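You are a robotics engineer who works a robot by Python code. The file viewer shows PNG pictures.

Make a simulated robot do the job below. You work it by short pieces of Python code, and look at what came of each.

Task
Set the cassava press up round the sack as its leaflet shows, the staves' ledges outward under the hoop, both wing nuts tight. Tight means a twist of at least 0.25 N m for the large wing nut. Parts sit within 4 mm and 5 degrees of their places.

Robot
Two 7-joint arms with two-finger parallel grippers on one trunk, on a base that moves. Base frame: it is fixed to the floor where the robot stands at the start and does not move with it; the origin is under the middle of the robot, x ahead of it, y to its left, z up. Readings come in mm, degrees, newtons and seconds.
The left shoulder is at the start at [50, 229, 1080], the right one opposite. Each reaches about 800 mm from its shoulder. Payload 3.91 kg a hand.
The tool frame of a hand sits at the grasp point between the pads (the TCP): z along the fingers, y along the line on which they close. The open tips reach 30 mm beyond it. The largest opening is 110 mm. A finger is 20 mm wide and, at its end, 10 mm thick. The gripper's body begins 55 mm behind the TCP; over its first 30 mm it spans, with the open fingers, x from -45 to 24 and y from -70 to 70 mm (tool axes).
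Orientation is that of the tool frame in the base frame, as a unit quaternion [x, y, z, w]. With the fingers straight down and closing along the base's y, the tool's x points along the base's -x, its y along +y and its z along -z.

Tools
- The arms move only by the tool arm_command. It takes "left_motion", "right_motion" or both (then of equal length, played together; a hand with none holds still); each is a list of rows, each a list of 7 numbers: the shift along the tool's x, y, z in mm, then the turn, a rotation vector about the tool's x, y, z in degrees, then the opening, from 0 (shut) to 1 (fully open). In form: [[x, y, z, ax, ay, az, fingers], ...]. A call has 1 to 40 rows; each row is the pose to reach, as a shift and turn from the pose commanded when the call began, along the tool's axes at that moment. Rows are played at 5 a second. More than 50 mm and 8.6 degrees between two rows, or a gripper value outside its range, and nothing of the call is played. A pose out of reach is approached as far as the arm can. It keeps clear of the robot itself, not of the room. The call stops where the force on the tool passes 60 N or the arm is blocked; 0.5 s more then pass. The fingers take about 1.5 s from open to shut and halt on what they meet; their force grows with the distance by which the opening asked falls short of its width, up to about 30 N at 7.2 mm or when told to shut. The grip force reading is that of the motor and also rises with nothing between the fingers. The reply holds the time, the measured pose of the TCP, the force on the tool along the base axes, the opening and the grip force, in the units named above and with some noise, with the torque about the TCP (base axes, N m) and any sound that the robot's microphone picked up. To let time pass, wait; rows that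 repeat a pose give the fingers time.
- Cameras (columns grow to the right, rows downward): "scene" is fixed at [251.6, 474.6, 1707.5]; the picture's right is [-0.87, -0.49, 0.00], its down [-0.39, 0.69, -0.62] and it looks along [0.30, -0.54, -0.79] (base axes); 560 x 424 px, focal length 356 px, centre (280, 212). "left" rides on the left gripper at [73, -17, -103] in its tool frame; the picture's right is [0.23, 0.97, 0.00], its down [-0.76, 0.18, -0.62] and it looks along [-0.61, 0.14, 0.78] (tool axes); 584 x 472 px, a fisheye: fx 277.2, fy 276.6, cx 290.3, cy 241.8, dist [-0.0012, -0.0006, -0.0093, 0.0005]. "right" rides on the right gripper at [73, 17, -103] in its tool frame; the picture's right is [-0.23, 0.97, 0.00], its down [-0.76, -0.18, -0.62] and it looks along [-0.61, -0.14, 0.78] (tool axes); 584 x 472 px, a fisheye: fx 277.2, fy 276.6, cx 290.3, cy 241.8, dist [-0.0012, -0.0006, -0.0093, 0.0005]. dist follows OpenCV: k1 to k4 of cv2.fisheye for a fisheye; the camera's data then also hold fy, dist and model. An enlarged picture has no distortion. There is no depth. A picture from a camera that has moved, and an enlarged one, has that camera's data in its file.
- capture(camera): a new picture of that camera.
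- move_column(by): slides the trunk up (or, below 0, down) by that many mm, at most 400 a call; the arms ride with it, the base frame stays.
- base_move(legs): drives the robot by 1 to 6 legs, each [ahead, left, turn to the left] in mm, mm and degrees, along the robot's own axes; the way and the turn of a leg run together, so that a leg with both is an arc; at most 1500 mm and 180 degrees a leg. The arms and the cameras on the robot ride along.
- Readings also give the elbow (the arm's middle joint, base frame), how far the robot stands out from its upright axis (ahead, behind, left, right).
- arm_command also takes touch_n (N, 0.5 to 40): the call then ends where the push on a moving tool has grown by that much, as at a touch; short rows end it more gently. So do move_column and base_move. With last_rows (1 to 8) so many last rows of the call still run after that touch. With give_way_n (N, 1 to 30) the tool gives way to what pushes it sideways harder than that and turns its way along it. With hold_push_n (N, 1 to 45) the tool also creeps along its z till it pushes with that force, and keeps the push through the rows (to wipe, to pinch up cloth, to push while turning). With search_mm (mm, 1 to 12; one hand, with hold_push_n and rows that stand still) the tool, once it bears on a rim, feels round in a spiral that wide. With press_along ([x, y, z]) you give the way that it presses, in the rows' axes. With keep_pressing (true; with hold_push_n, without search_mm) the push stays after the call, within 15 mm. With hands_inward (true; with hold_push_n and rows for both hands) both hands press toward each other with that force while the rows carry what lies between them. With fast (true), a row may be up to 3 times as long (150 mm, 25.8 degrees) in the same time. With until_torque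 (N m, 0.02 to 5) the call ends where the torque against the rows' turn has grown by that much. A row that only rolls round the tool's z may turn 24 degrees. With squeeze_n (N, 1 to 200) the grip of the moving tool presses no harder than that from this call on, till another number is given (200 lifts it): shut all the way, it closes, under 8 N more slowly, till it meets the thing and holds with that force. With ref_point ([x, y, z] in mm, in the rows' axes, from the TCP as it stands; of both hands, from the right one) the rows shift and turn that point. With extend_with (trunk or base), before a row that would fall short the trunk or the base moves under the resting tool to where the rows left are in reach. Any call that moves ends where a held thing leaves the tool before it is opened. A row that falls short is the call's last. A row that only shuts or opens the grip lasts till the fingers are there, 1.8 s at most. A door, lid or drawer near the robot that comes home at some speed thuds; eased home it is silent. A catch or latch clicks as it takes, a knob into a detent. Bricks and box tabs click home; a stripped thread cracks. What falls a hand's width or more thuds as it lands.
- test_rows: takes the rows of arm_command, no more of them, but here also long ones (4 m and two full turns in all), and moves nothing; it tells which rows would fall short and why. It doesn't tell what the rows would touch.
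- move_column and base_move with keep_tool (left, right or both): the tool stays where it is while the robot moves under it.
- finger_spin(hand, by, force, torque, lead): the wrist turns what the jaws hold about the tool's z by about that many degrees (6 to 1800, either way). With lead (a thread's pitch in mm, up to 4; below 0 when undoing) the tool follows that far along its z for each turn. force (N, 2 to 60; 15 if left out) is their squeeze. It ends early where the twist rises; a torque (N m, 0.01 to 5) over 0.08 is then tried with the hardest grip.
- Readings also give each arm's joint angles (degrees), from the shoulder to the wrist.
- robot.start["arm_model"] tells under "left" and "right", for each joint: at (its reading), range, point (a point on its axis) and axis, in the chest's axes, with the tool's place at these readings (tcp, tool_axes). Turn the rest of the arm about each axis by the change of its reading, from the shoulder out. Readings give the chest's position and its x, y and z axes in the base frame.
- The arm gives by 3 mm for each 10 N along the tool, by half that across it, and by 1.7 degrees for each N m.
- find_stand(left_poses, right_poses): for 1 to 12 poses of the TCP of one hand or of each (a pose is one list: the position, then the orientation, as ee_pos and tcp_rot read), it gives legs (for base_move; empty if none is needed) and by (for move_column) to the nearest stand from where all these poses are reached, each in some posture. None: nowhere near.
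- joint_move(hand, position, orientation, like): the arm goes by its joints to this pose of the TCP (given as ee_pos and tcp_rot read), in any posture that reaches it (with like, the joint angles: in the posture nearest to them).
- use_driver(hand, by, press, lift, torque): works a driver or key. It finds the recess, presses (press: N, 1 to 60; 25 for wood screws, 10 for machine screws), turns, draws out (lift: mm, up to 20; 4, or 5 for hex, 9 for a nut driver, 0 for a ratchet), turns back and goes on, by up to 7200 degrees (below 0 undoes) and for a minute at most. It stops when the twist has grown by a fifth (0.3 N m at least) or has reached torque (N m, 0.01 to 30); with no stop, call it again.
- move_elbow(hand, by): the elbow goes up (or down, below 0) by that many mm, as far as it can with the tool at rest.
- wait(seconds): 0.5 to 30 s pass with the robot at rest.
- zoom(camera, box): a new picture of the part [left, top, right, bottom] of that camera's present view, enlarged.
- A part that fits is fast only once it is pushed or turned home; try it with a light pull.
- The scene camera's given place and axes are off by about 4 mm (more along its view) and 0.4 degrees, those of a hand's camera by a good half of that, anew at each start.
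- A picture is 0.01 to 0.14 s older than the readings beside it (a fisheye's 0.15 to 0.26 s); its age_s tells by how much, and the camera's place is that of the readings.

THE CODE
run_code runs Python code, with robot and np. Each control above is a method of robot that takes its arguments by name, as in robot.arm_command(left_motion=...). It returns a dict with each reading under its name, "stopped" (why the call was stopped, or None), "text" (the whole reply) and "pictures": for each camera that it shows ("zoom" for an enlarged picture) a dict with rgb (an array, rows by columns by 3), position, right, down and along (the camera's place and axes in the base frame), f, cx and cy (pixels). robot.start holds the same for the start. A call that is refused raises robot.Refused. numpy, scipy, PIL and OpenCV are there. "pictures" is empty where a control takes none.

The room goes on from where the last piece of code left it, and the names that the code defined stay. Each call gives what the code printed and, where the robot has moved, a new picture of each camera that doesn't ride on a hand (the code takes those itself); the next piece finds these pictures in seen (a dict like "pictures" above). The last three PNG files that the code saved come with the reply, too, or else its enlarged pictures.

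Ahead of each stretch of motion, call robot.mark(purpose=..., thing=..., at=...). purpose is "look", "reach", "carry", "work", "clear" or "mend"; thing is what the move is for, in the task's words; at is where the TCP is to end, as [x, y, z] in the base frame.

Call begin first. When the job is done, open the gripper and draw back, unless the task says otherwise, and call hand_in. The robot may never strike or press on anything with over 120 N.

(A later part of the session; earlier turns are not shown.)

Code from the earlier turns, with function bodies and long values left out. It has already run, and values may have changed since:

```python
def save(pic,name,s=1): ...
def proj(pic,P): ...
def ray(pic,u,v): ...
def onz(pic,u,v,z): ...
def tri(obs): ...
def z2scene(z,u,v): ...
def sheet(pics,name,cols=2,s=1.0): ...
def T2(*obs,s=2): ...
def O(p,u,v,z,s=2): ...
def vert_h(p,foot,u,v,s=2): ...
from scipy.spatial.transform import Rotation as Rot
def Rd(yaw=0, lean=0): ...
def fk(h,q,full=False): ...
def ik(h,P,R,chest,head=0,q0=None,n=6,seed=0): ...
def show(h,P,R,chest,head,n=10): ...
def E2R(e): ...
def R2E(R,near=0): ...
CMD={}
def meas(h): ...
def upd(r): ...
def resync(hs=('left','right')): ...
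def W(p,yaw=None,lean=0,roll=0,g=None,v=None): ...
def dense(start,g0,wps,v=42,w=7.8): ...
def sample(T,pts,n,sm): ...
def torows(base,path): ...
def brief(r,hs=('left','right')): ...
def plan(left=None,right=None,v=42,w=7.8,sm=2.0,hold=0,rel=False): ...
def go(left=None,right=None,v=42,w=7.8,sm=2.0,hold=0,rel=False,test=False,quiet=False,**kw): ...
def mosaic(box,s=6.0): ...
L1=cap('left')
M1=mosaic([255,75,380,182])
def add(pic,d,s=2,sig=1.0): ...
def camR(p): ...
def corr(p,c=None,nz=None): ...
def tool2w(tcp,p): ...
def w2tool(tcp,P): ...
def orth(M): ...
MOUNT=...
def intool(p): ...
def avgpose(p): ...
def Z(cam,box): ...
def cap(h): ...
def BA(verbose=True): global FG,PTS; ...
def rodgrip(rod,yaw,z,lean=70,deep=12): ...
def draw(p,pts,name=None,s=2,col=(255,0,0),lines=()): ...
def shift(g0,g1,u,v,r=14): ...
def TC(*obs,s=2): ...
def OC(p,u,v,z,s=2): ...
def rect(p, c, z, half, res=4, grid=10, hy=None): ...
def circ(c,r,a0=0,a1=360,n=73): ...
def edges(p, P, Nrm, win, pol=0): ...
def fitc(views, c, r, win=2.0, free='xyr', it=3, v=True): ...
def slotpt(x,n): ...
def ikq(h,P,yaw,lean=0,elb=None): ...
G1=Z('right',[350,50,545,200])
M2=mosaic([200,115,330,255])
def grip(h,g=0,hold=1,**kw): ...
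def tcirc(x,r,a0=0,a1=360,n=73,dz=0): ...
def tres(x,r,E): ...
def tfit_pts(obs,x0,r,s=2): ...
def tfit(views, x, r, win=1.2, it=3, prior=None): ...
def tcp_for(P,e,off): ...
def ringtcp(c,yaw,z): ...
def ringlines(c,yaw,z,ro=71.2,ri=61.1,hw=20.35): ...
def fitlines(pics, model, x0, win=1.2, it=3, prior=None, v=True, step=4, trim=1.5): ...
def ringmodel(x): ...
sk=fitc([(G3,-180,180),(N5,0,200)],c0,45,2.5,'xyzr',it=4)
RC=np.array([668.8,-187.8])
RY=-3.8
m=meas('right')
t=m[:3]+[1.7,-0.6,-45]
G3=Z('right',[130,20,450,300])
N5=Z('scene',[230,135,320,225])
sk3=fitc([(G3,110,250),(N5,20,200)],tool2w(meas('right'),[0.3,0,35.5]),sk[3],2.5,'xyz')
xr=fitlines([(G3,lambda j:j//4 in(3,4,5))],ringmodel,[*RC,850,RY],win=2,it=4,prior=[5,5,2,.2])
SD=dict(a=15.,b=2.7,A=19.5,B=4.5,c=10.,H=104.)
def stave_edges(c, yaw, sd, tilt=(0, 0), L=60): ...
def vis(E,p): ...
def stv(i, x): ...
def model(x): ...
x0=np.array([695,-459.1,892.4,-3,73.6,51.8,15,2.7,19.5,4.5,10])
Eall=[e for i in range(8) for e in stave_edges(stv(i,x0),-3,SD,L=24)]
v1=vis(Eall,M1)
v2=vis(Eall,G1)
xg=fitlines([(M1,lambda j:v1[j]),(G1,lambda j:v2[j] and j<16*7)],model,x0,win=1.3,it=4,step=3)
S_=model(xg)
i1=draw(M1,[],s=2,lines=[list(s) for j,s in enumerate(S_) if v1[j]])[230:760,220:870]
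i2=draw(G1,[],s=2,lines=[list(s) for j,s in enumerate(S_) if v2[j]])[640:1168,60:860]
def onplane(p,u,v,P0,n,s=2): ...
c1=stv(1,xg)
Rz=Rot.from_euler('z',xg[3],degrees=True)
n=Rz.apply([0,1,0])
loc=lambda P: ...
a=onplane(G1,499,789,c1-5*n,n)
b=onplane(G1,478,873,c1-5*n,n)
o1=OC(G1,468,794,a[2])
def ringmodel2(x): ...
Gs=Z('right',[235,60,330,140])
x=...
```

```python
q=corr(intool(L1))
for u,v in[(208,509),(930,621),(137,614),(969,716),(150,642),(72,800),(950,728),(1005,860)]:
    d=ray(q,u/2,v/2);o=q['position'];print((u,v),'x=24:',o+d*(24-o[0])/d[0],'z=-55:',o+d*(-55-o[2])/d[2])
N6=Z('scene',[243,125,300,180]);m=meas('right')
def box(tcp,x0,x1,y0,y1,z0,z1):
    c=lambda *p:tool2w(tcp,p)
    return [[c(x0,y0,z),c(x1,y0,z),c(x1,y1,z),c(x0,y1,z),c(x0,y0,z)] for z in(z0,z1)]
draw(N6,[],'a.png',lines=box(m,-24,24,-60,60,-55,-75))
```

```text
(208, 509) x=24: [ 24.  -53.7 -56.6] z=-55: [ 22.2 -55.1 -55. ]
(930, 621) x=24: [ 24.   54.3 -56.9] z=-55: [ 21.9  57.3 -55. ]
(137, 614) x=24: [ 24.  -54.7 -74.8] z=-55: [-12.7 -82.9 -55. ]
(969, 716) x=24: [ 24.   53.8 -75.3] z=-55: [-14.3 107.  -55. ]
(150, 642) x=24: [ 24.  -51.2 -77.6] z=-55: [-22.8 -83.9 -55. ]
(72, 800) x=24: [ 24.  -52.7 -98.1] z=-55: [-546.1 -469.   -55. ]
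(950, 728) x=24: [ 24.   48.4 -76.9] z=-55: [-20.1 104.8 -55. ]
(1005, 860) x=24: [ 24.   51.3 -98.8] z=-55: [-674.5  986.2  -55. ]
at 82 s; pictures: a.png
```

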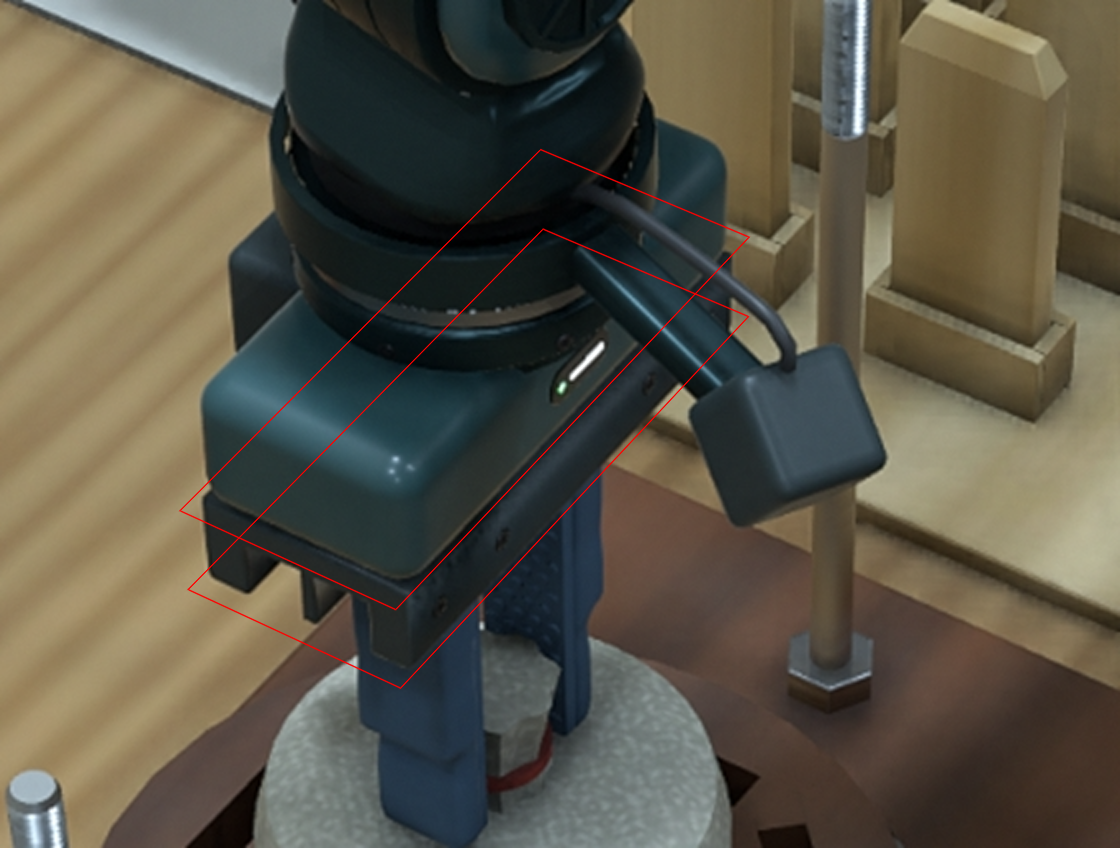

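```python
SD=dict(a=15.,b=3.1,A=20.,B=5.,c=10.,H=104.7)
ZT=892.7;ZG=ZT-18.5+30;TY=-2.97
m=meas('right')
robot.mark(purpose='clear',thing='sack',at=[670,-190,1000])
go(right=[W(m[:3]+[0,0,-.8],*m[3:],g=.38)],sm=1,rel=True,quiet=True,hold=1)
s=stv(4,xg)
robot.mark(purpose='reach',thing='stave',at=[round(s[0]),round(s[1]),round(ZG)])
go(right=[W([672,-188,985],-3.2),W([735,-260,1000],-3,g=.3),W([765,-400,985],-3,g=.22),W([s[0],s[1],955],TY),W([s[0],s[1],ZG],TY,v=20)],sm=3)
BOXH=[200,110,380,290]
P1=Z('right',BOXH)
def stave_fit(p,c,yaw,sel=None,prior=(3,3,1,.5,.3,.3),L=30,win=1.5,extra=()):
    mod=lambda x:[e[:2] for e in stave_edges(x[:3],x[3],SD,x[4:6],L)]
    E=stave_edges(np.array(c),yaw,SD,L=L);vs=vis(E,p)
    x=fitlines([(p,lambda j:vs[j] and (sel is None or sel(j)))]+[(e,(lambda j,w=vis(E,e):w[j])) for e in extra],mod,np.r_[c,yaw,0,0],win=win,it=4,prior=prior,step=1.5,trim=.8)
    return x,[list(s_) for j,s_ in enumerate(mod(x)) if vs[j]]
x,Ls=stave_fit(P1,s,TY)
draw(P1,[],'a.png',lines=Ls);print(w2tool(meas('right'),x[:3]))
```

```text
t 87.2 stopped: None
  right [ 771.9 -462.4  904.7   -3.2    0.1   -0.1] F [-0.9  0.4  2.6] T [-0.03, 0.01, -0.04] w 24.7 gf 0.6 q [81, 40, -81, 72, 83, -91, 32]
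  >> right joints allow a turn about the tool's z of: [140.0, -200.0] | stops so far: 1
fit [769.34, -462.54, 893.57, -3.32, 0.26, 0.09] n 138 med 0.05
[ 2.6 -0.3 11.1]
at 87 s; pictures: scene, a.png
```

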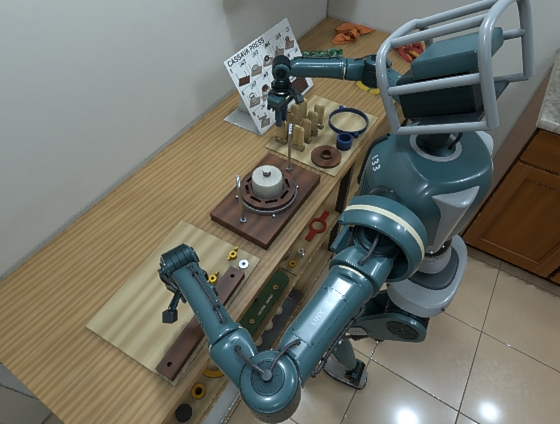

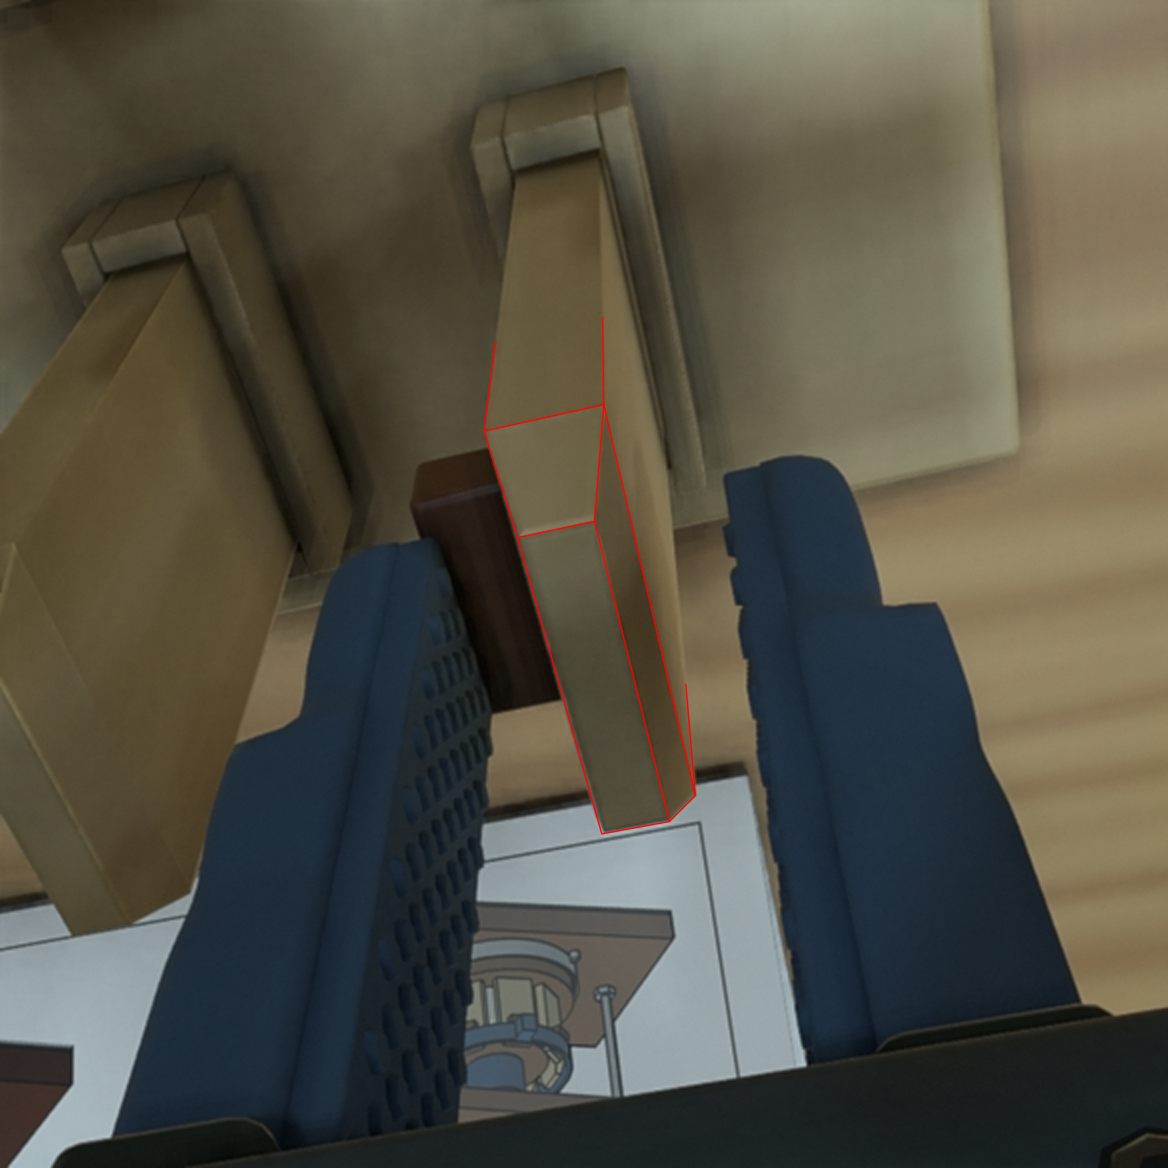

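```python
def stave_in_tool(p,x0=None,L=60,prior=(3,3,2,1,.5,.5),win=2):
    # work in a frame 'U' = tool frame flipped so that z is up (x=-tool x, y=tool y, z=-tool z)
    q=intool(p);Fm=np.diag([-1,1,-1.])
    for k in('position','right','down','along'): q[k]=Fm@np.array(q[k])
    x0=np.array([0,0,-11.]) if x0 is None else x0
    return q,stave_fit(q,x0,0,prior=prior,L=L,win=win)
q,(xu,Ls)=stave_in_tool(P1,np.array([-2,0,-11.]))
n=np.array([0,1.,0])
a=onplane(q,499,488,xu[:3]-5*n,n);print(a-xu[:3]);print(OC(q,411,504,a[2])-xu[:3],OC(q,559,699,a[2])-xu[:3])
print('holder',onplane(q,600,150,xu[:3]+5*n,n)-xu[:3])
```

```text
fit [-1.93, -0.01, -11.0, -0.18, 0.33, 0.31] n 195 med 0.06
[-15.  -5. -10.]
[-15.3 -12.6 -10. ] [  6.3  -5.1 -10. ]
holder [-17.8   5.  -94.7]
at 87 s; pictures: none, as the robot has not moved
```

```python
def nudge(h,d_tool=(0,0,0),dyaw=0,g=None,**kw):
    c=CMD[h].copy();P=c[:3]+E2R(c[3:]).apply(d_tool)
    return go(**{h:[W(P,c[3]+dyaw,c[4],c[5],g=g)]},**kw)
nudge('right',[1.7,0,-2.6],g=.16,sm=1,quiet=True)
grip('right',0)
SG=meas('right')
P1=Z('right',BOXH);q,(xu,Ls)=stave_in_tool(P1,np.array([0,0,-13.]))
c=CMD['right'].copy()
robot.mark(purpose='carry',thing='stave',at=[735,-192,975])
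go(right=[W(c[:3]+[0,0,28],*c[3:],v=14),W(c[:3]+[0,10,125],*c[3:])],sm=2)
P2=Z('right',[200,80,380,260]);q,(xu2,Ls)=stave_in_tool(P2,xu[:3],L=90)
N6=Z('scene',[262,85,312,135])
draw(q,[],'a.png',lines=Ls);save(N6,'b.png',2)
```

```text
t 88.6 stopped: None
  right [ 769.9 -462.9  905.6   -3.2    0.1   -0.1] F [0.4 0.2 0.6] T [0.0, -0.03, 0.0] w 8.9 gf 29.4 q [81, 41, -81, 72, 83, -91, 32]
  >> right joints allow a turn about the tool's z of: [140.0, -200.0] | stops so far: 1
fit [-0.73, 0.29, -10.17, -0.01, 0.0, -0.71] n 183 med 0.08
t 90.5 stopped: None
  right [ 769.1 -452.4 1032.7   -3.2    0.1   -0.1] F [-0.7 -1.  -1.5] T [0.0, -0.01, 0.0] w 8.9 gf 29.6 q [94, 38, -78, 70, 88, -104, 33]
  >> right joints allow a turn about the tool's z of: [140.0, -200.0] | stops so far: 1
fit [-0.36, 0.28, -10.99, -0.04, 0.02, -0.29] n 244 med 0.12
at 90 s; pictures: scene, a.png, b.png
```

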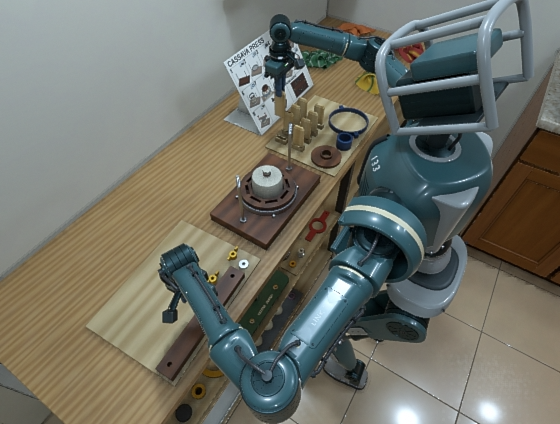

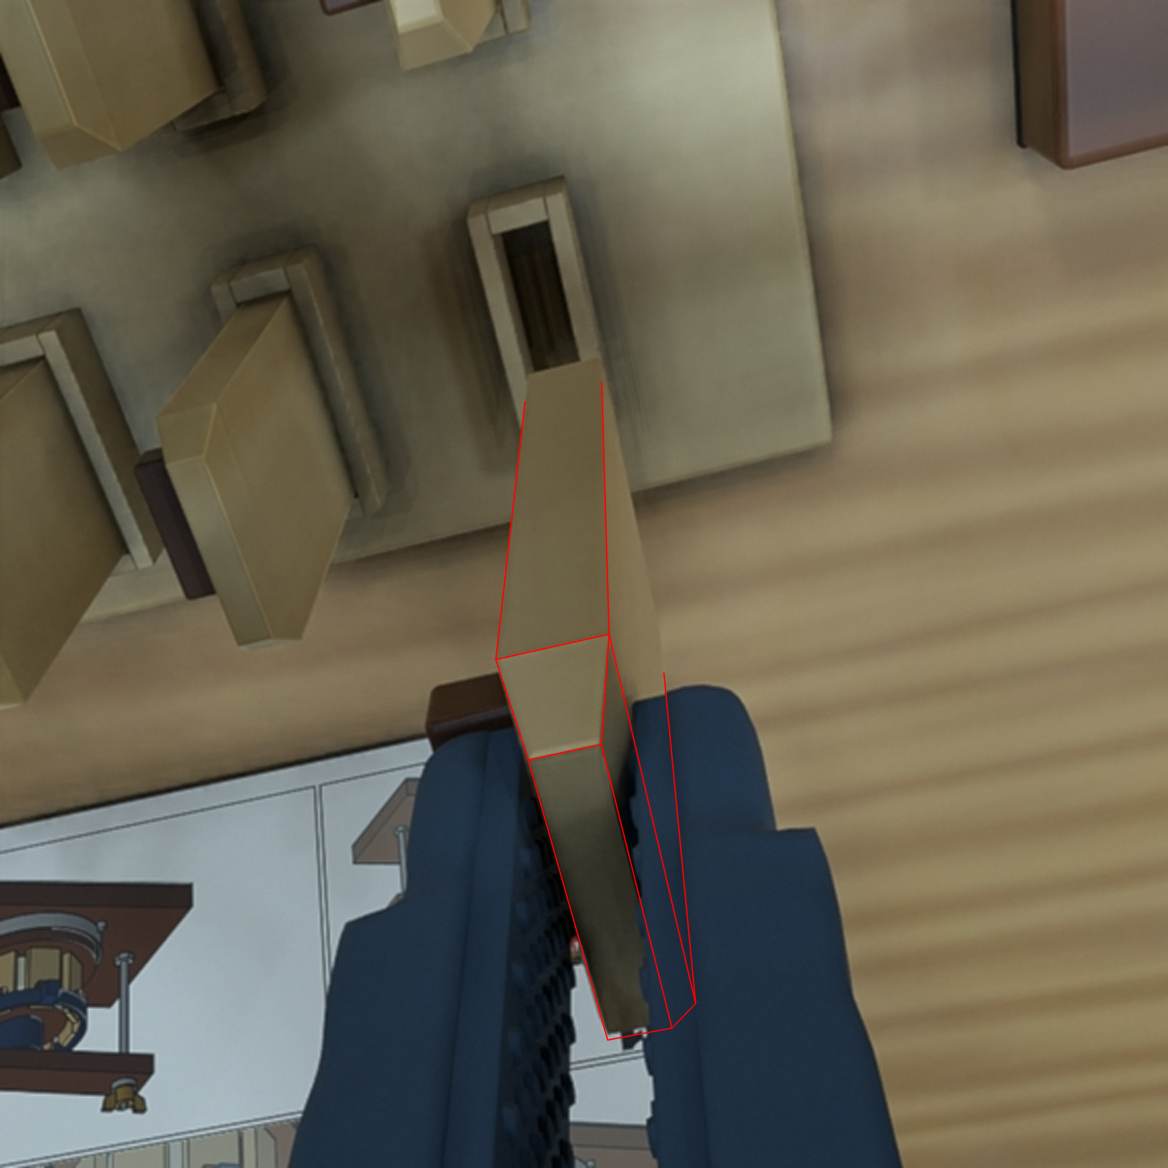

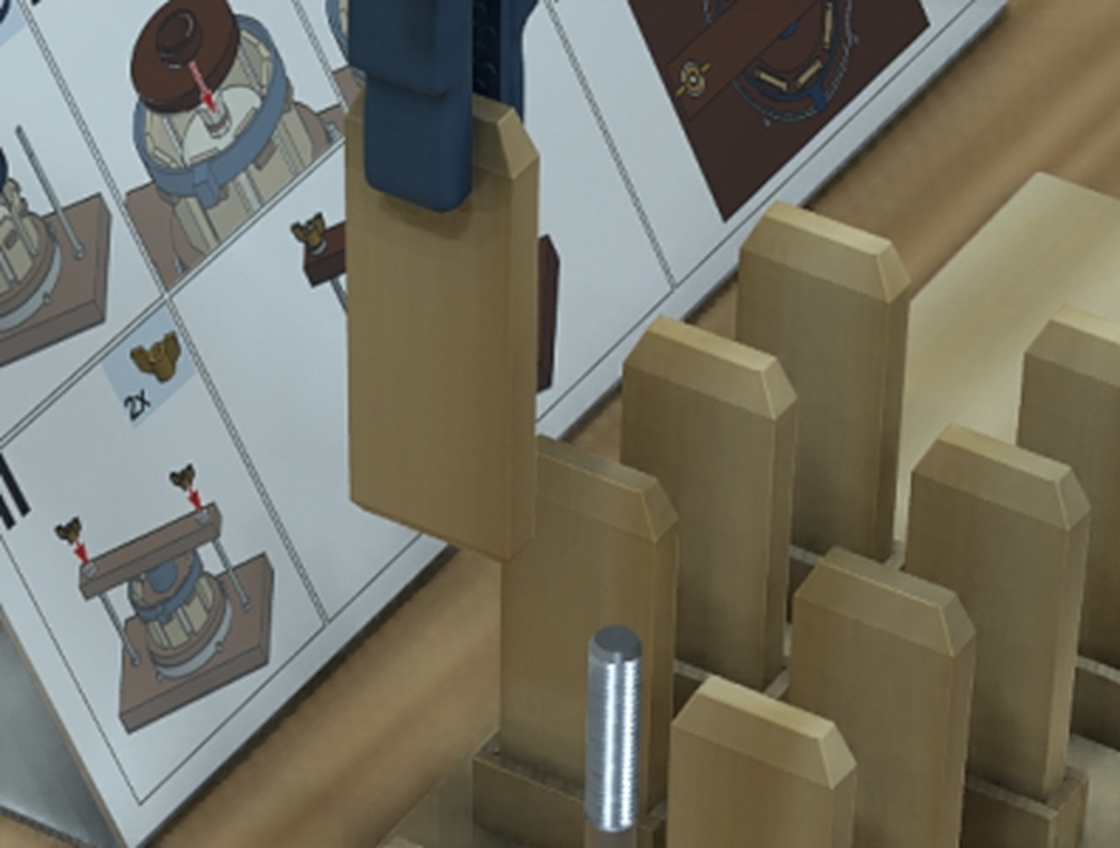

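```python
def stave_segs(x,Lc=100.,sd=None):
    sd=sd or SD;a,b,A,B,ch=sd['a'],sd['b'],sd['A'],sd['B'],sd['c']
    R=(Rot.from_euler('z',x[3],degrees=True)*Rot.from_rotvec(np.radians([x[4],x[5],0]))).as_matrix();c=np.array(x[:3])
    P=lambda *p:c+R@np.array(p,float)
    S=[(P(-a,-b,0),P(-a,b,0)),(P(-A,-B,-ch),P(-A,B,-ch)),(P(-A,-B,-Lc),P(-A,B,-Lc)),   #0-2 cross edges on the camera's end
       (P(-A,-B,-ch),P(-A,-B,-Lc)),(P(-A,B,-ch),P(-A,B,-Lc)),                            #3-4 long edges there
       (P(-a,-b,0),P(-A,-B,-ch)),(P(-a,b,0),P(-A,B,-ch)),                                #5-6
       (P(-a,-b,0),P(0,-b,0)),(P(-a,b,0),P(-5,b,0)),(P(a,-b,0),P(a,b,0)),                #7-9
       (P(A,B,-ch),P(A,B,-Lc)),(P(A,-B,-ch),P(A,-B,-Lc)),(P(-A,B,-Lc),P(A,B,-Lc)),(P(-A,-B,-Lc),P(A,-B,-Lc))] #10-13
    return S
m=meas('right');x0=np.r_[tool2w(m,[0,0,12.5]),m[3],0,0,100]
x=fitlines([(P2,lambda j:j in(0,1,2,3,4,5,6,7,8)),(N6,lambda j:j in(0,1,3,4,6,10,12))],lambda x:stave_segs(x,x[6]),x0,win=1.6,it=5,step=2,trim=.8,prior=[3,3,3,1,2,2,5])
print(w2tool(m,x[:3]))
sheet([draw(P2,[],s=1,lines=[list(s) for s in stave_segs(x,x[6])]),draw(N6,[],s=1,lines=[list(s) for s in stave_segs(x,x[6])])],'a.png',2,1.4)
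Rz=Rot.from_euler('z',x[3],degrees=True);n=Rz.apply([0,1,0])
for off_ in(5,3.5,2.5): print(off_,Rz.inv().apply(onplane(N6,366,511,x[:3]+off_*n,n)-x[:3]),Rz.inv().apply(onplane(N6,500,560,x[:3]+off_*n,n)-x[:3]))
```

```text
fit [769.71, -452.7, 1019.65, -2.96, 0.06, 0.02, 102.96] n 288 med 0.1
[-0.6 -0.2 13.1]
5 [  16.1    5.  -103.1] [ -17.4    5.  -102.3]
3.5 [  17.1    3.5 -104.4] [ -16.5    3.5 -103.6]
2.5 [  17.8    2.5 -105.3] [ -15.9    2.5 -104.5]
at 90 s; pictures: a.png
```

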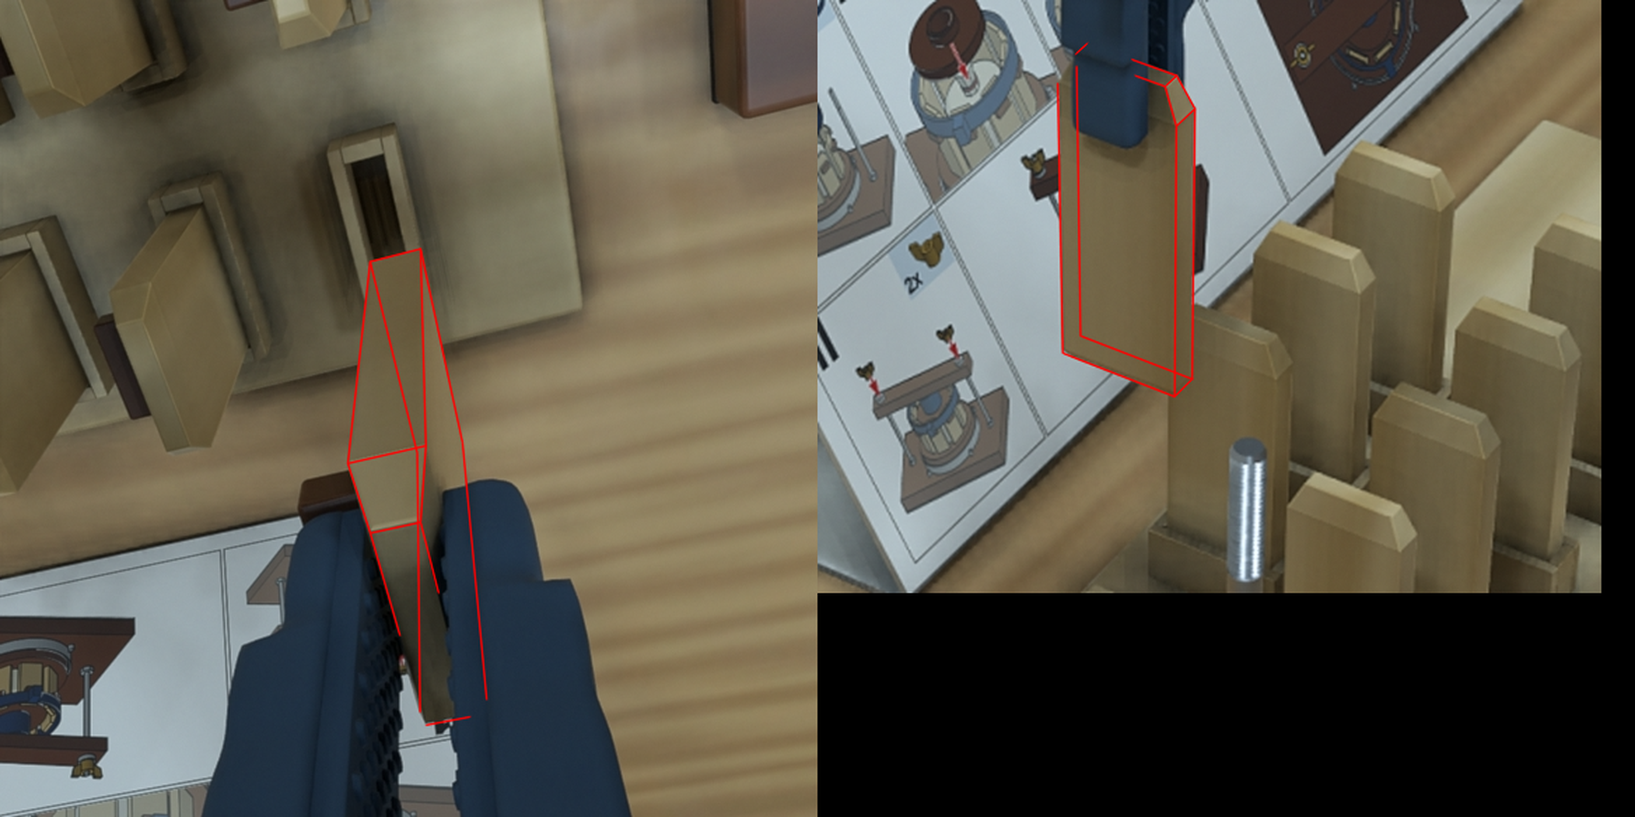

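```python
RING=np.array([668.5,-187.3,851.3,-3.8])
RO,RI,HW=71.35,60.7,20.41
def slotc(th,ring=None):
    ring=RING if ring is None else ring;a=np.radians(th+ring[3]);return np.array([ring[0]+66.02*np.cos(a),ring[1]+66.02*np.sin(a),ring[2]])
PLACED=[];STOP=922.
def hidden(P,o,tcp=None,held=None,mg=1.2):
    ts=np.r_[np.arange(2.5,130,2.)];d=o-P;d/=np.linalg.norm(d,axis=1)[:,None]
    Q=P[:,None]+ts[None,:,None]*d[:,None];hid=np.zeros(Q.shape[:2],bool)
    r=np.linalg.norm(Q[...,:2]-RING[:2],axis=-1)
    hid|=(r<50+mg)&(Q[...,2]<901)|(r<16)&(Q[...,2]<932)
    for rod in RODS: hid|=(np.linalg.norm(Q[...,:2]-rod,axis=-1)<5+mg+.5)&(Q[...,2]<1018)
    for th in PLACED:
        a=np.radians(th+RING[3]);c=slotc(th);u=(Q[...,:2]-c[:2])@[np.cos(a),np.sin(a)];v=(Q[...,:2]-c[:2])@[-np.sin(a),np.cos(a)]
        hid|=(abs(u)<5+mg)&(abs(v)<20+mg)&(Q[...,2]<STOP+1)|(u>0)&(u<14+mg)&(abs(v)<12+mg)&(Q[...,2]<STOP-17)&(Q[...,2]>STOP-27)
    h=hid.any(1)
    if tcp is not None:
        ts=np.arange(1,230,1.5);Q=P[:,None]+ts[None,:,None]*d[:,None]
        T_=(Q-tcp[:3])@E2R(tcp[3:]).as_matrix();x,y,z=T_[...,0],T_[...,1],T_[...,2]
        hid=(abs(x)<10+mg)&(abs(y)<22+mg)&(z<31)&(z>-56)|(x<25)&(x>-46)&(abs(y)<57)&(z<-54)&(z>-130)
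        if held: hid|=(abs(x)<20.5+mg)&(abs(y)<5+mg)&(z>12)&(z<118.5)|(abs(x)<12+mg)&(abs(y)<14+mg)&(z>30)&(z<39)
        h|=hid.any(1)
    return h
RODS=[OC(M2,336,550,1016.6,1.5)[:2]*.5+OC(M2,388,940,821.7,1.5)[:2]*.5,OC(M2,812,71,1016.6,1.5)[:2]*.5+OC(M2,802,474,821.7,1.5)[:2]*.5];print(RODS)
def ring_fit(p,tcp=None,held=True,prior=(2,2,.5,.7),win=1.6,v=True):
    mod0=lambda x:[(L[i],L[i+1]) for L in ringlines(x[:2],x[3],x[2],RO,RI,HW) for i in range(4)]
    # cut each edge in pieces and keep the visible ones
    S=mod0(RING);pcs=[]
    for j,(A,B) in enumerate(S):
        if (j//4)*45 in PLACED: continue
        n=5 if np.linalg.norm(B-A)>20 else 1
        for k in range(n): pcs.append((j,k/n,(k+1)/n))
    def mod(x,pcs_):
        S=mod0(x);return [(S[j][0]+(S[j][1]-S[j][0])*a,S[j][0]+(S[j][1]-S[j][0])*b) for j,a,b in pcs_]
    PP=np.array(mod(RING,pcs));o=np.array(corr(p)['position'])
    hd=hidden(PP[:,0]*.9+PP[:,1]*.1,o,tcp,held)|hidden(PP[:,1]*.9+PP[:,0]*.1,o,tcp,held)
    keep=[c for c,h in zip(pcs,hd) if not h]
    if len(keep)<3: print('ring hidden');return RING.copy(),[]
    x=fitlines([p],lambda x:mod(x,keep),RING.copy(),win=win,it=4,prior=prior,step=1.5,trim=1.0,v=v)
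    return x,[list(s) for s in mod(x,keep)]
def held_fit(p,v=True):
    q=intool(p);Fm=np.diag([-1,1,-1.])
    for k in('position','right','down','along'): q[k]=Fm@np.array(q[k])
    x=fitlines([(q,lambda j:j in(0,1,2,3,4,5,6,7,8))],lambda x:stave_segs(x,101.),np.array([0,0,-13.,0,0,0]),win=2.0,it=5,step=2,trim=.8,prior=[3,1,.25,.3,1,.25],v=v)
    R=(Rot.from_euler('z',x[3],degrees=True)*Rot.from_rotvec(np.radians([x[4],x[5],0])))
    foot=Fm@(x[:3]+R.apply([0,0,-104.5]))
    return foot,x,[[Fm@a,Fm@b] for a,b in stave_segs(x,101.)[:9]]
def camtcp(p):
    # the TCP pose that goes with this picture's camera pose
    t,R=MOUNT[p['cam']];Rt=orth(camR(p))@R.T;return np.r_[np.array(p['position'])-Rt@t,R2E(Rot.from_matrix(Rt),p['tcp'][3])]
def look_slot(th,name='a.png'):
    p=Z('right',[120,20,440,300]);ps=Z('right',[205,75,375,245]);tc=camtcp(p)
    foot,xh,Lh=held_fit(ps);xr,Lr=ring_fit(p,tc)
    F=tool2w(tc,foot);d=slotc(th,xr)-F
    dyaw=(th+xr[3]-270-(tc[3]+xh[3])+90)%180-90
    print('foot in tool',foot.round(2).tolist(),'to go',d.round(2).tolist(),'dyaw',round(dyaw,2))
    Lw=[[tool2w(tc,a),tool2w(tc,b)] for a,b in Lh]
    sheet([draw(p,[],s=1,lines=Lr),draw(ps,[],s=1,lines=Lw+Lr)],name,2,1.3)
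    return d,dyaw,xr
print(held_fit(P2)[0])
th=0;c=slotc(th);yaw=86.2;t=c+[0,0,122.5]
robot.mark(purpose='carry',thing='stave',at=t.round(0).tolist())
go(right=[W([765,-310,1038],45),W([c[0]+1,c[1]-3,1030],yaw),W(t,yaw,v=22)],sm=3)
d,dyaw,xr=look_slot(th);N6=Z('scene',[225,140,295,210]);save(N6,'b.png',1.6)
```

```text
[array([677.4, -52.8]), array([ 660.2, -321.9])]
fit [0.46, 0.02, -12.94, -0.12, 0.2, 0.22] n 119 med 0.06
[ -0.1   0.4 117.4]
t 94.2 stopped: None
  right [ 735.7 -191.3  974.5   86.2   -0.1   -0.2] F [0.8 0.4 0.5] T [-0.03, -0.01, 0.03] w 8.9 gf 30.0 q [89, 10, -81, 72, 86, -98, -26]
  >> right joints allow a turn about the tool's z of: [200.0, -140.0] | stops so far: 1
fit [0.44, -0.1, -12.94, -0.03, 0.26, 0.22] n 118 med 0.03
fit [668.41, -187.79, 851.18, -3.76] n 192 med 0.02
foot in tool [-0.05, 0.37, 117.44] to go [-0.22, -0.74, -5.03] dyaw 0.06
at 94 s; pictures: scene, a.png, b.png
```

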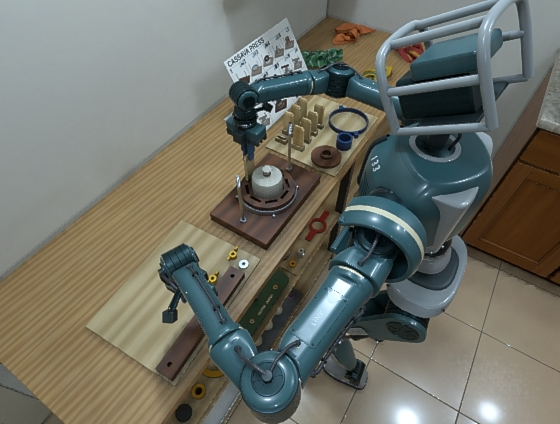

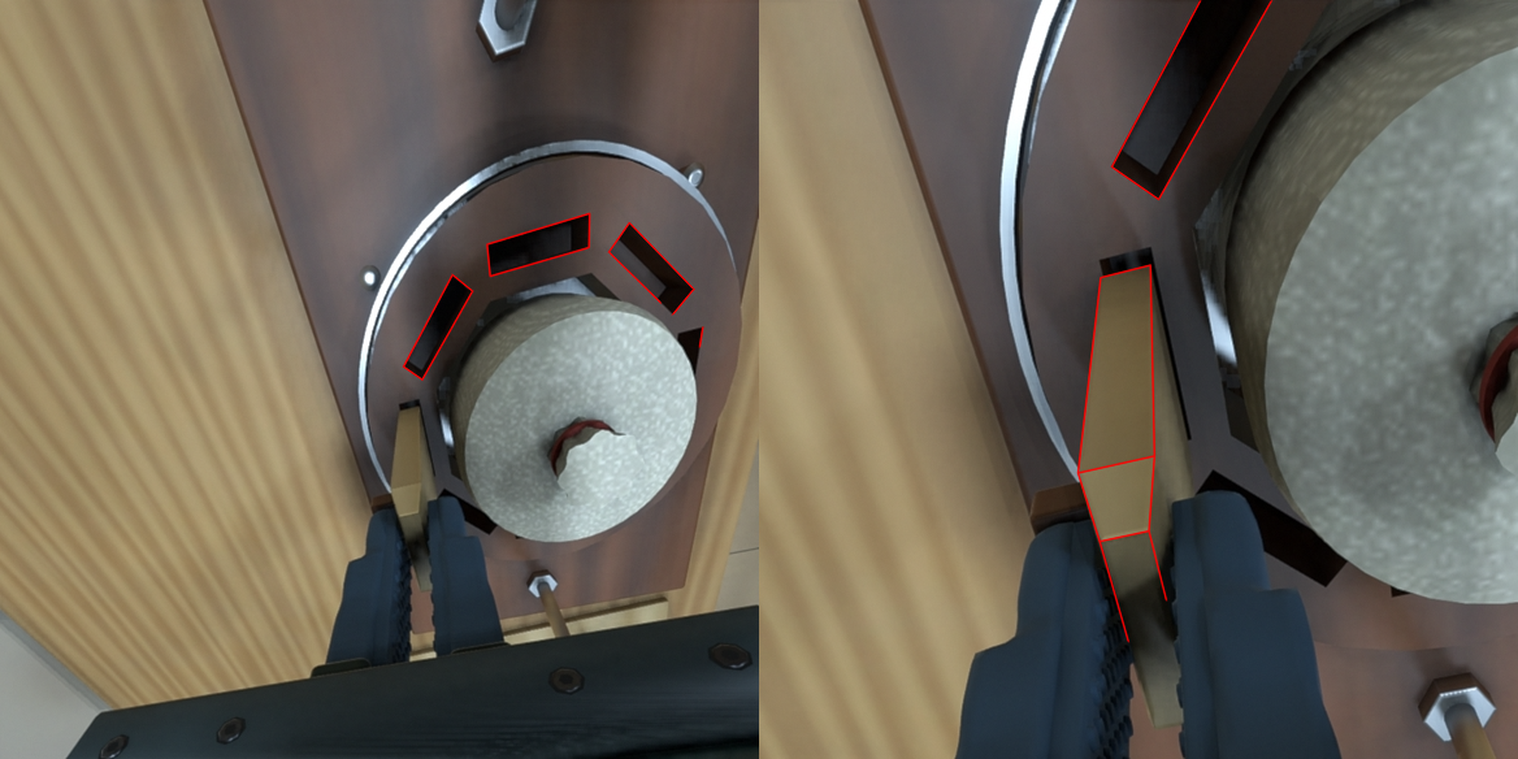

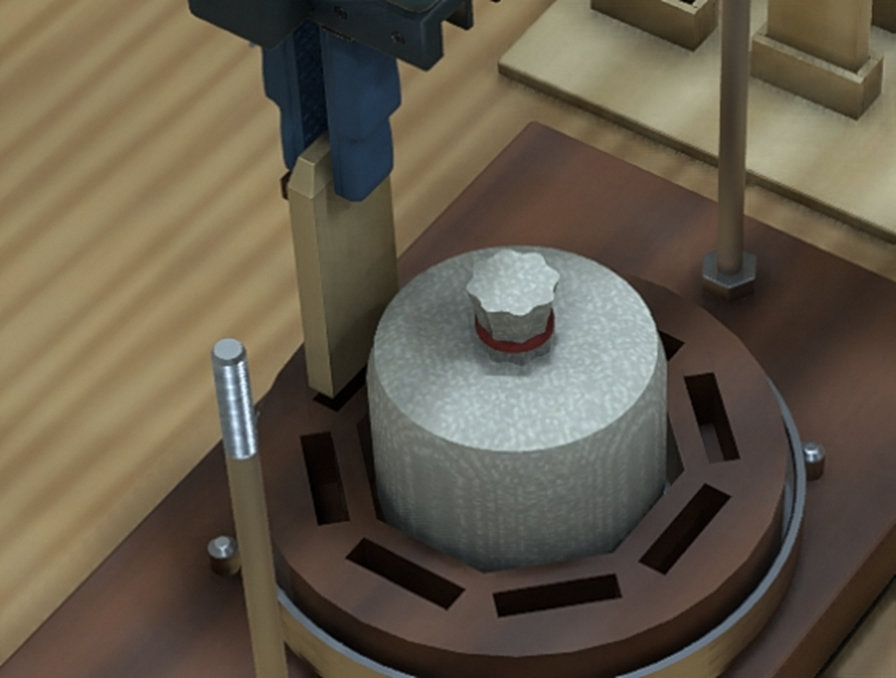

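```python
def insert(d,dyaw,depth,touch=8):
    c=CMD['right'].copy();z0=meas('right')[2]
    t=c[:3]+[d[0],d[1],d[2]-depth]
    robot.mark(purpose='carry',thing='stave',at=t.round(0).tolist())
    r=go(right=[W(c[:3]+[d[0],d[1],d[2]+2.5],c[3]+dyaw,*c[4:],v=2),W(t,c[3]+dyaw,*c[4:])],v=4.8,sm=1,touch_n=touch,hold=1)
    print('depth',round(z0+d[2]-meas('right')[2],1));return r
r=insert(d,dyaw,36)
p=Z('right',[120,20,440,300]);xr,Lr=ring_fit(p,camtcp(p));N6=Z('scene',[225,140,295,210])
sheet([draw(p,[],s=1,lines=Lr),N6],'a.png',2,1.3)
```

```text
t 96.8 stopped: stopped in row 11 (right hand): the force on the tool changed by as much as was asked; the commanded pose now lies on the row's line, as far along as the tool got
  right [ 733.8 -191.5  944.1   86.    -0.1   -0.2] F [-0.5 -0.4  1.4] T [-0.01, 0.03, 0.02] w 8.9 gf 29.9 q [87, 10, -84, 73, 85, -94, -26]
  >> right joints allow a turn about the tool's z of: [200.0, -140.0] | stops so far: 1 | stopped in row 11 (right hand): the force on the tool changed by as much as was asked; the commanded pose now lies on the row's line, as far along as the tool got
depth 25.4
fit [668.11, -187.7, 851.33, -3.82] n 175 med 0.02
at 97 s; pictures: scene, a.png
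```

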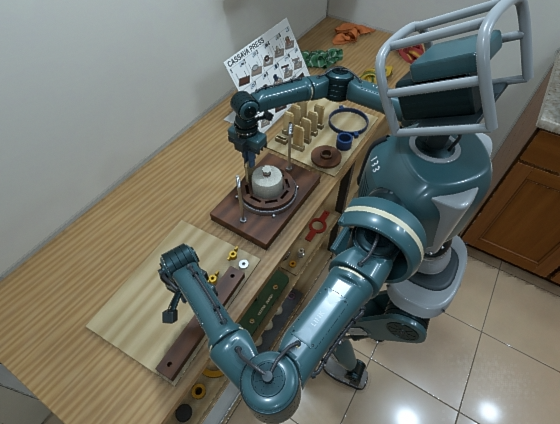

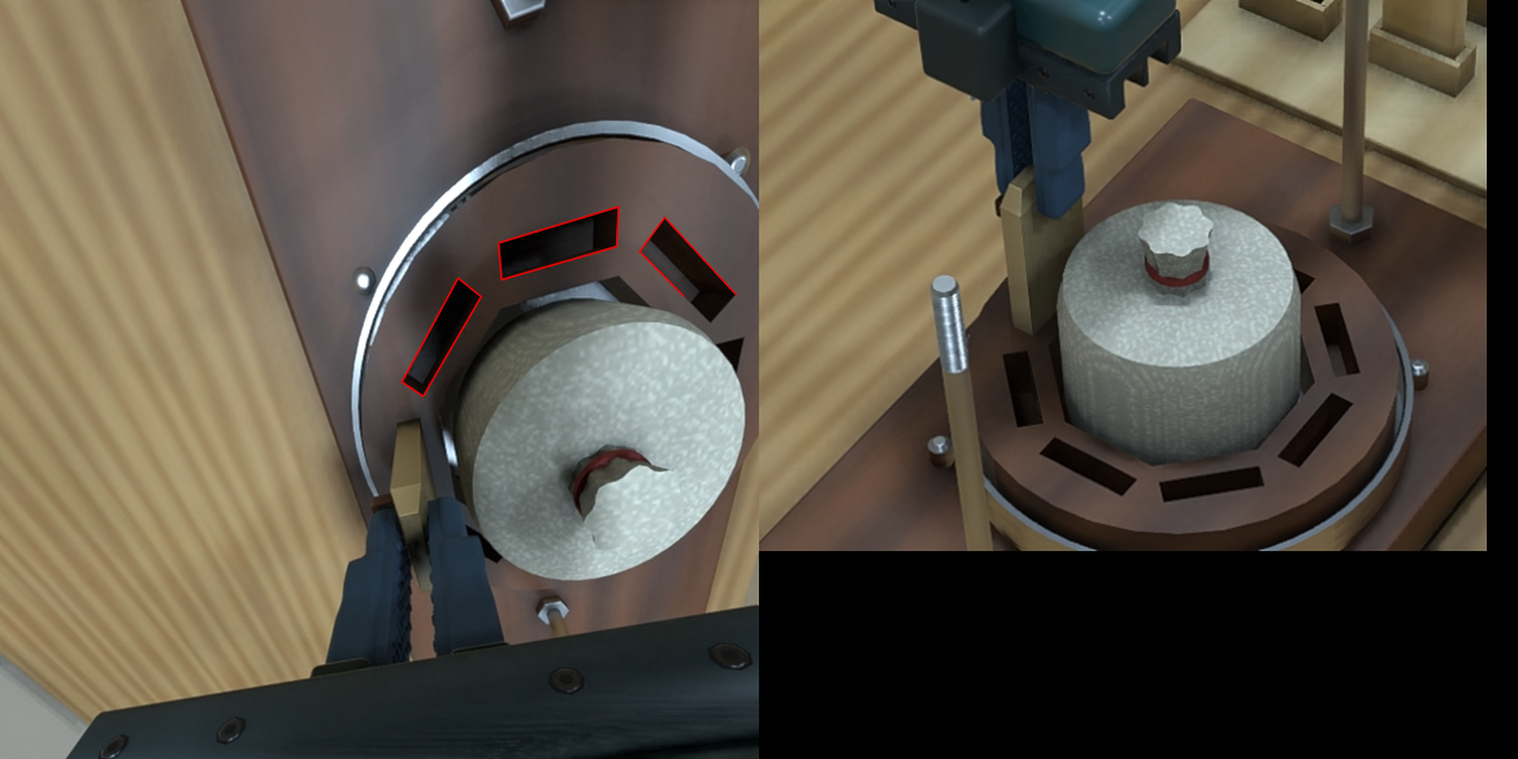

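```python
a=np.radians(270+xr[3]);tv=np.array([-np.sin(a),np.cos(a),0]);c=slotc(270,xr)
print('slot floor',onplane(p,594/1.3*2,235/1.3*2,c-HW*tv,tv)[2]-xr[2])
STOP=931.;ZG=906.0
def next_stave(i,yawB,via=None):
    m=meas('right');s=stv(i,xg);yaw=TY+(180 if yawB else 0)
    robot.mark(purpose='clear',thing='stave',at=(m[:3]+[0,0,45]).round(0).tolist())
    c=CMD['right'].copy()
    go(right=[W(c[:3],*c[3:],g=.2)],sm=1,quiet=True,hold=1)
    robot.mark(purpose='reach',thing='stave',at=[round(s[0]),round(s[1]),round(ZG)])
    via=via or [[742,-300]]
    pts=[c[:2]]+[np.array(v_,float) for v_ in via]+[s[:2]];Ls=np.r_[0,np.cumsum([np.linalg.norm(b-a) for a,b in zip(pts,pts[1:])])]
    Wp=[W([c[0],c[1],992],*c[3:],v=30)]+[W([*pts[k],995],c[3]+(yaw-c[3])*Ls[k]/Ls[-1]) for k in range(1,len(pts)-1)]+[W([s[0],s[1],958],yaw,g=.21),W([s[0],s[1],ZG],yaw,v=22)]
    go(right=Wp,sm=2.5)
    p=Z('right',BOXH);q=intool(p);Fm=np.diag([-1,1,-1.])
    for k in('position','right','down','along'): q[k]=Fm@np.array(q[k])
    zz=ZT-camtcp(p)[2]
    x=fitlines([(q,lambda j:j in(0,1,3,4,5,6,7,8,9))],lambda x:stave_segs(x,70.),np.array([0,0,zz,0,0,0]),win=2.6,it=6,step=2,trim=.8,prior=[4,4,.4,1,.3,.3])
    draw(q,[],'a.png',s=1.3,lines=[list(s_) for s_ in stave_segs(x,70.)[:10]])
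    return x
x=next_stave(0,True)
```

```text
slot floor -24.86472771853164
t 102.3 stopped: None
  right [ 696.9 -459.4  906.2  177.1    0.    -0.1] F [-0.6  0.  -1. ] T [-0.01, -0.01, 0.04] w 22.3 gf 0.1 q [81, 52, -83, 94, 85, -91, -138]
  >> right joints allow a turn about the tool's z of: [310.0, -30.0] | stops so far: 1
fit [2.26, -0.23, -14.48, -1.4, 0.18, 0.02] n 90 med 0.09
at 102 s; pictures: scene, a.png
```

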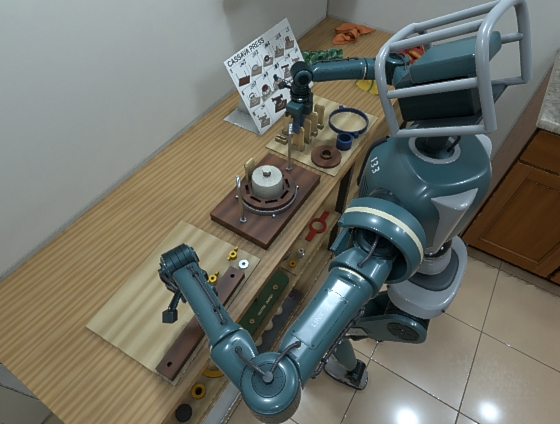

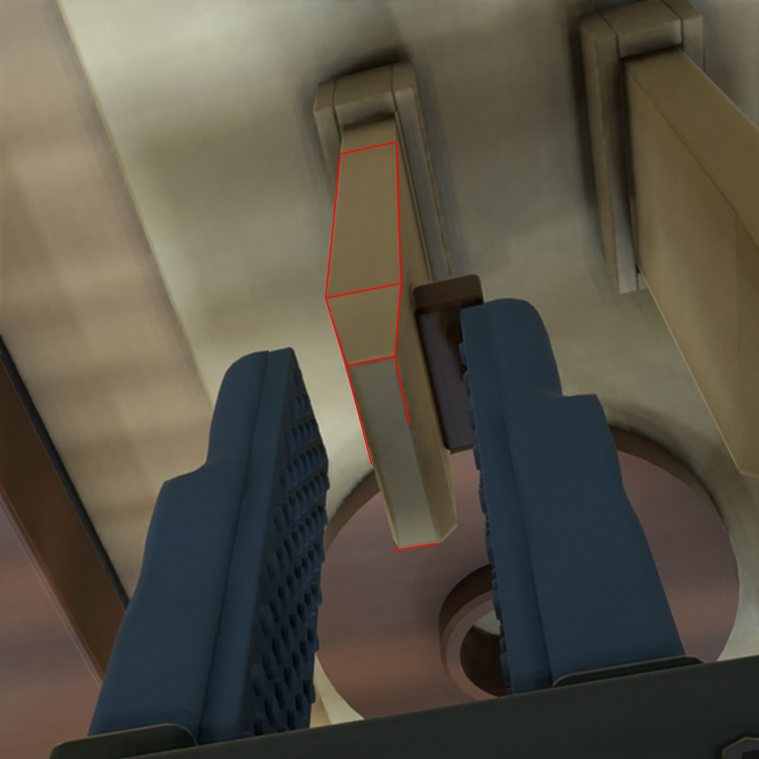

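```python
PLACED=[0]
def take_and_carry(x,th,yaw,via,zt=1058):
    nudge('right',[-x[0]*.8,x[1],np.clip(-x[2]-13.2,-2,2)*.6],g=.15,sm=1,quiet=True)
    grip('right',0)
    c=CMD['right'].copy();sc=slotc(th);t=sc+[0,0,122.7]
    robot.mark(purpose='carry',thing='stave',at=t.round(0).tolist())
    pts=[c[:2]]+[np.array(v_,float) for v_ in via]+[sc[:2]];Ls=np.r_[0,np.cumsum([np.linalg.norm(b-a) for a,b in zip(pts,pts[1:])])]
    Wp=[W(c[:3]+[0,0,24],*c[3:],v=16),W([c[0],c[1],1028],*c[3:])]+[W([*pts[k],zt],c[3]+(yaw-c[3])*Ls[k]/Ls[-1]) for k in range(1,len(pts)-1)]+[W([sc[0],sc[1],zt-6],yaw),W(t+[0,0,25],yaw),W(t,yaw,v=20)]
    r=go(right=Wp,sm=2.5,test=True)
    assert 'every row' in r['text']
    go(right=Wp,sm=2.5)
    return look_slot(th)
th=180
d,dyaw,xr=take_and_carry(x,th,86.2,[[588,-345],[585,-260]],zt=1040)
```

```text
t 103.9 stopped: None
  right [ 696.1 -458.2  905.5  177.3   -0.1    0.1] F [ 1.1 -0.2  1.8] T [-0.03, -0.01, -0.01] w 9.0 gf 29.9 q [81, 52, -83, 95, 84, -91, -137]
  >> right joints allow a turn about the tool's z of: [310.0, -30.0] | stops so far: 1
21 rows: every row is in reach
t 108.4 stopped: None
  right [ 604.3 -184.1  973.    86.4   -0.1    0.1] F [-1.6  0.3 -1.4] T [-0.01, 0.0, 0.01] w 9.0 gf 30.0 q [94, 18, -88, 104, 95, -92, -2]
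  >> right joints allow a turn about the tool's z of: [170.0, -170.0] | stops so far: 1
fit [-0.37, 0.26, -10.25, -0.02, -0.14, -0.24] n 115 med 0.06
fit [667.76, -188.33, 848.7, -3.72] n 195 med 0.04
foot in tool [-0.08, 0.01, 114.75] to go [-1.64, 0.42, -9.9] dyaw -0.12
at 108 s; pictures: scene, a.png
```

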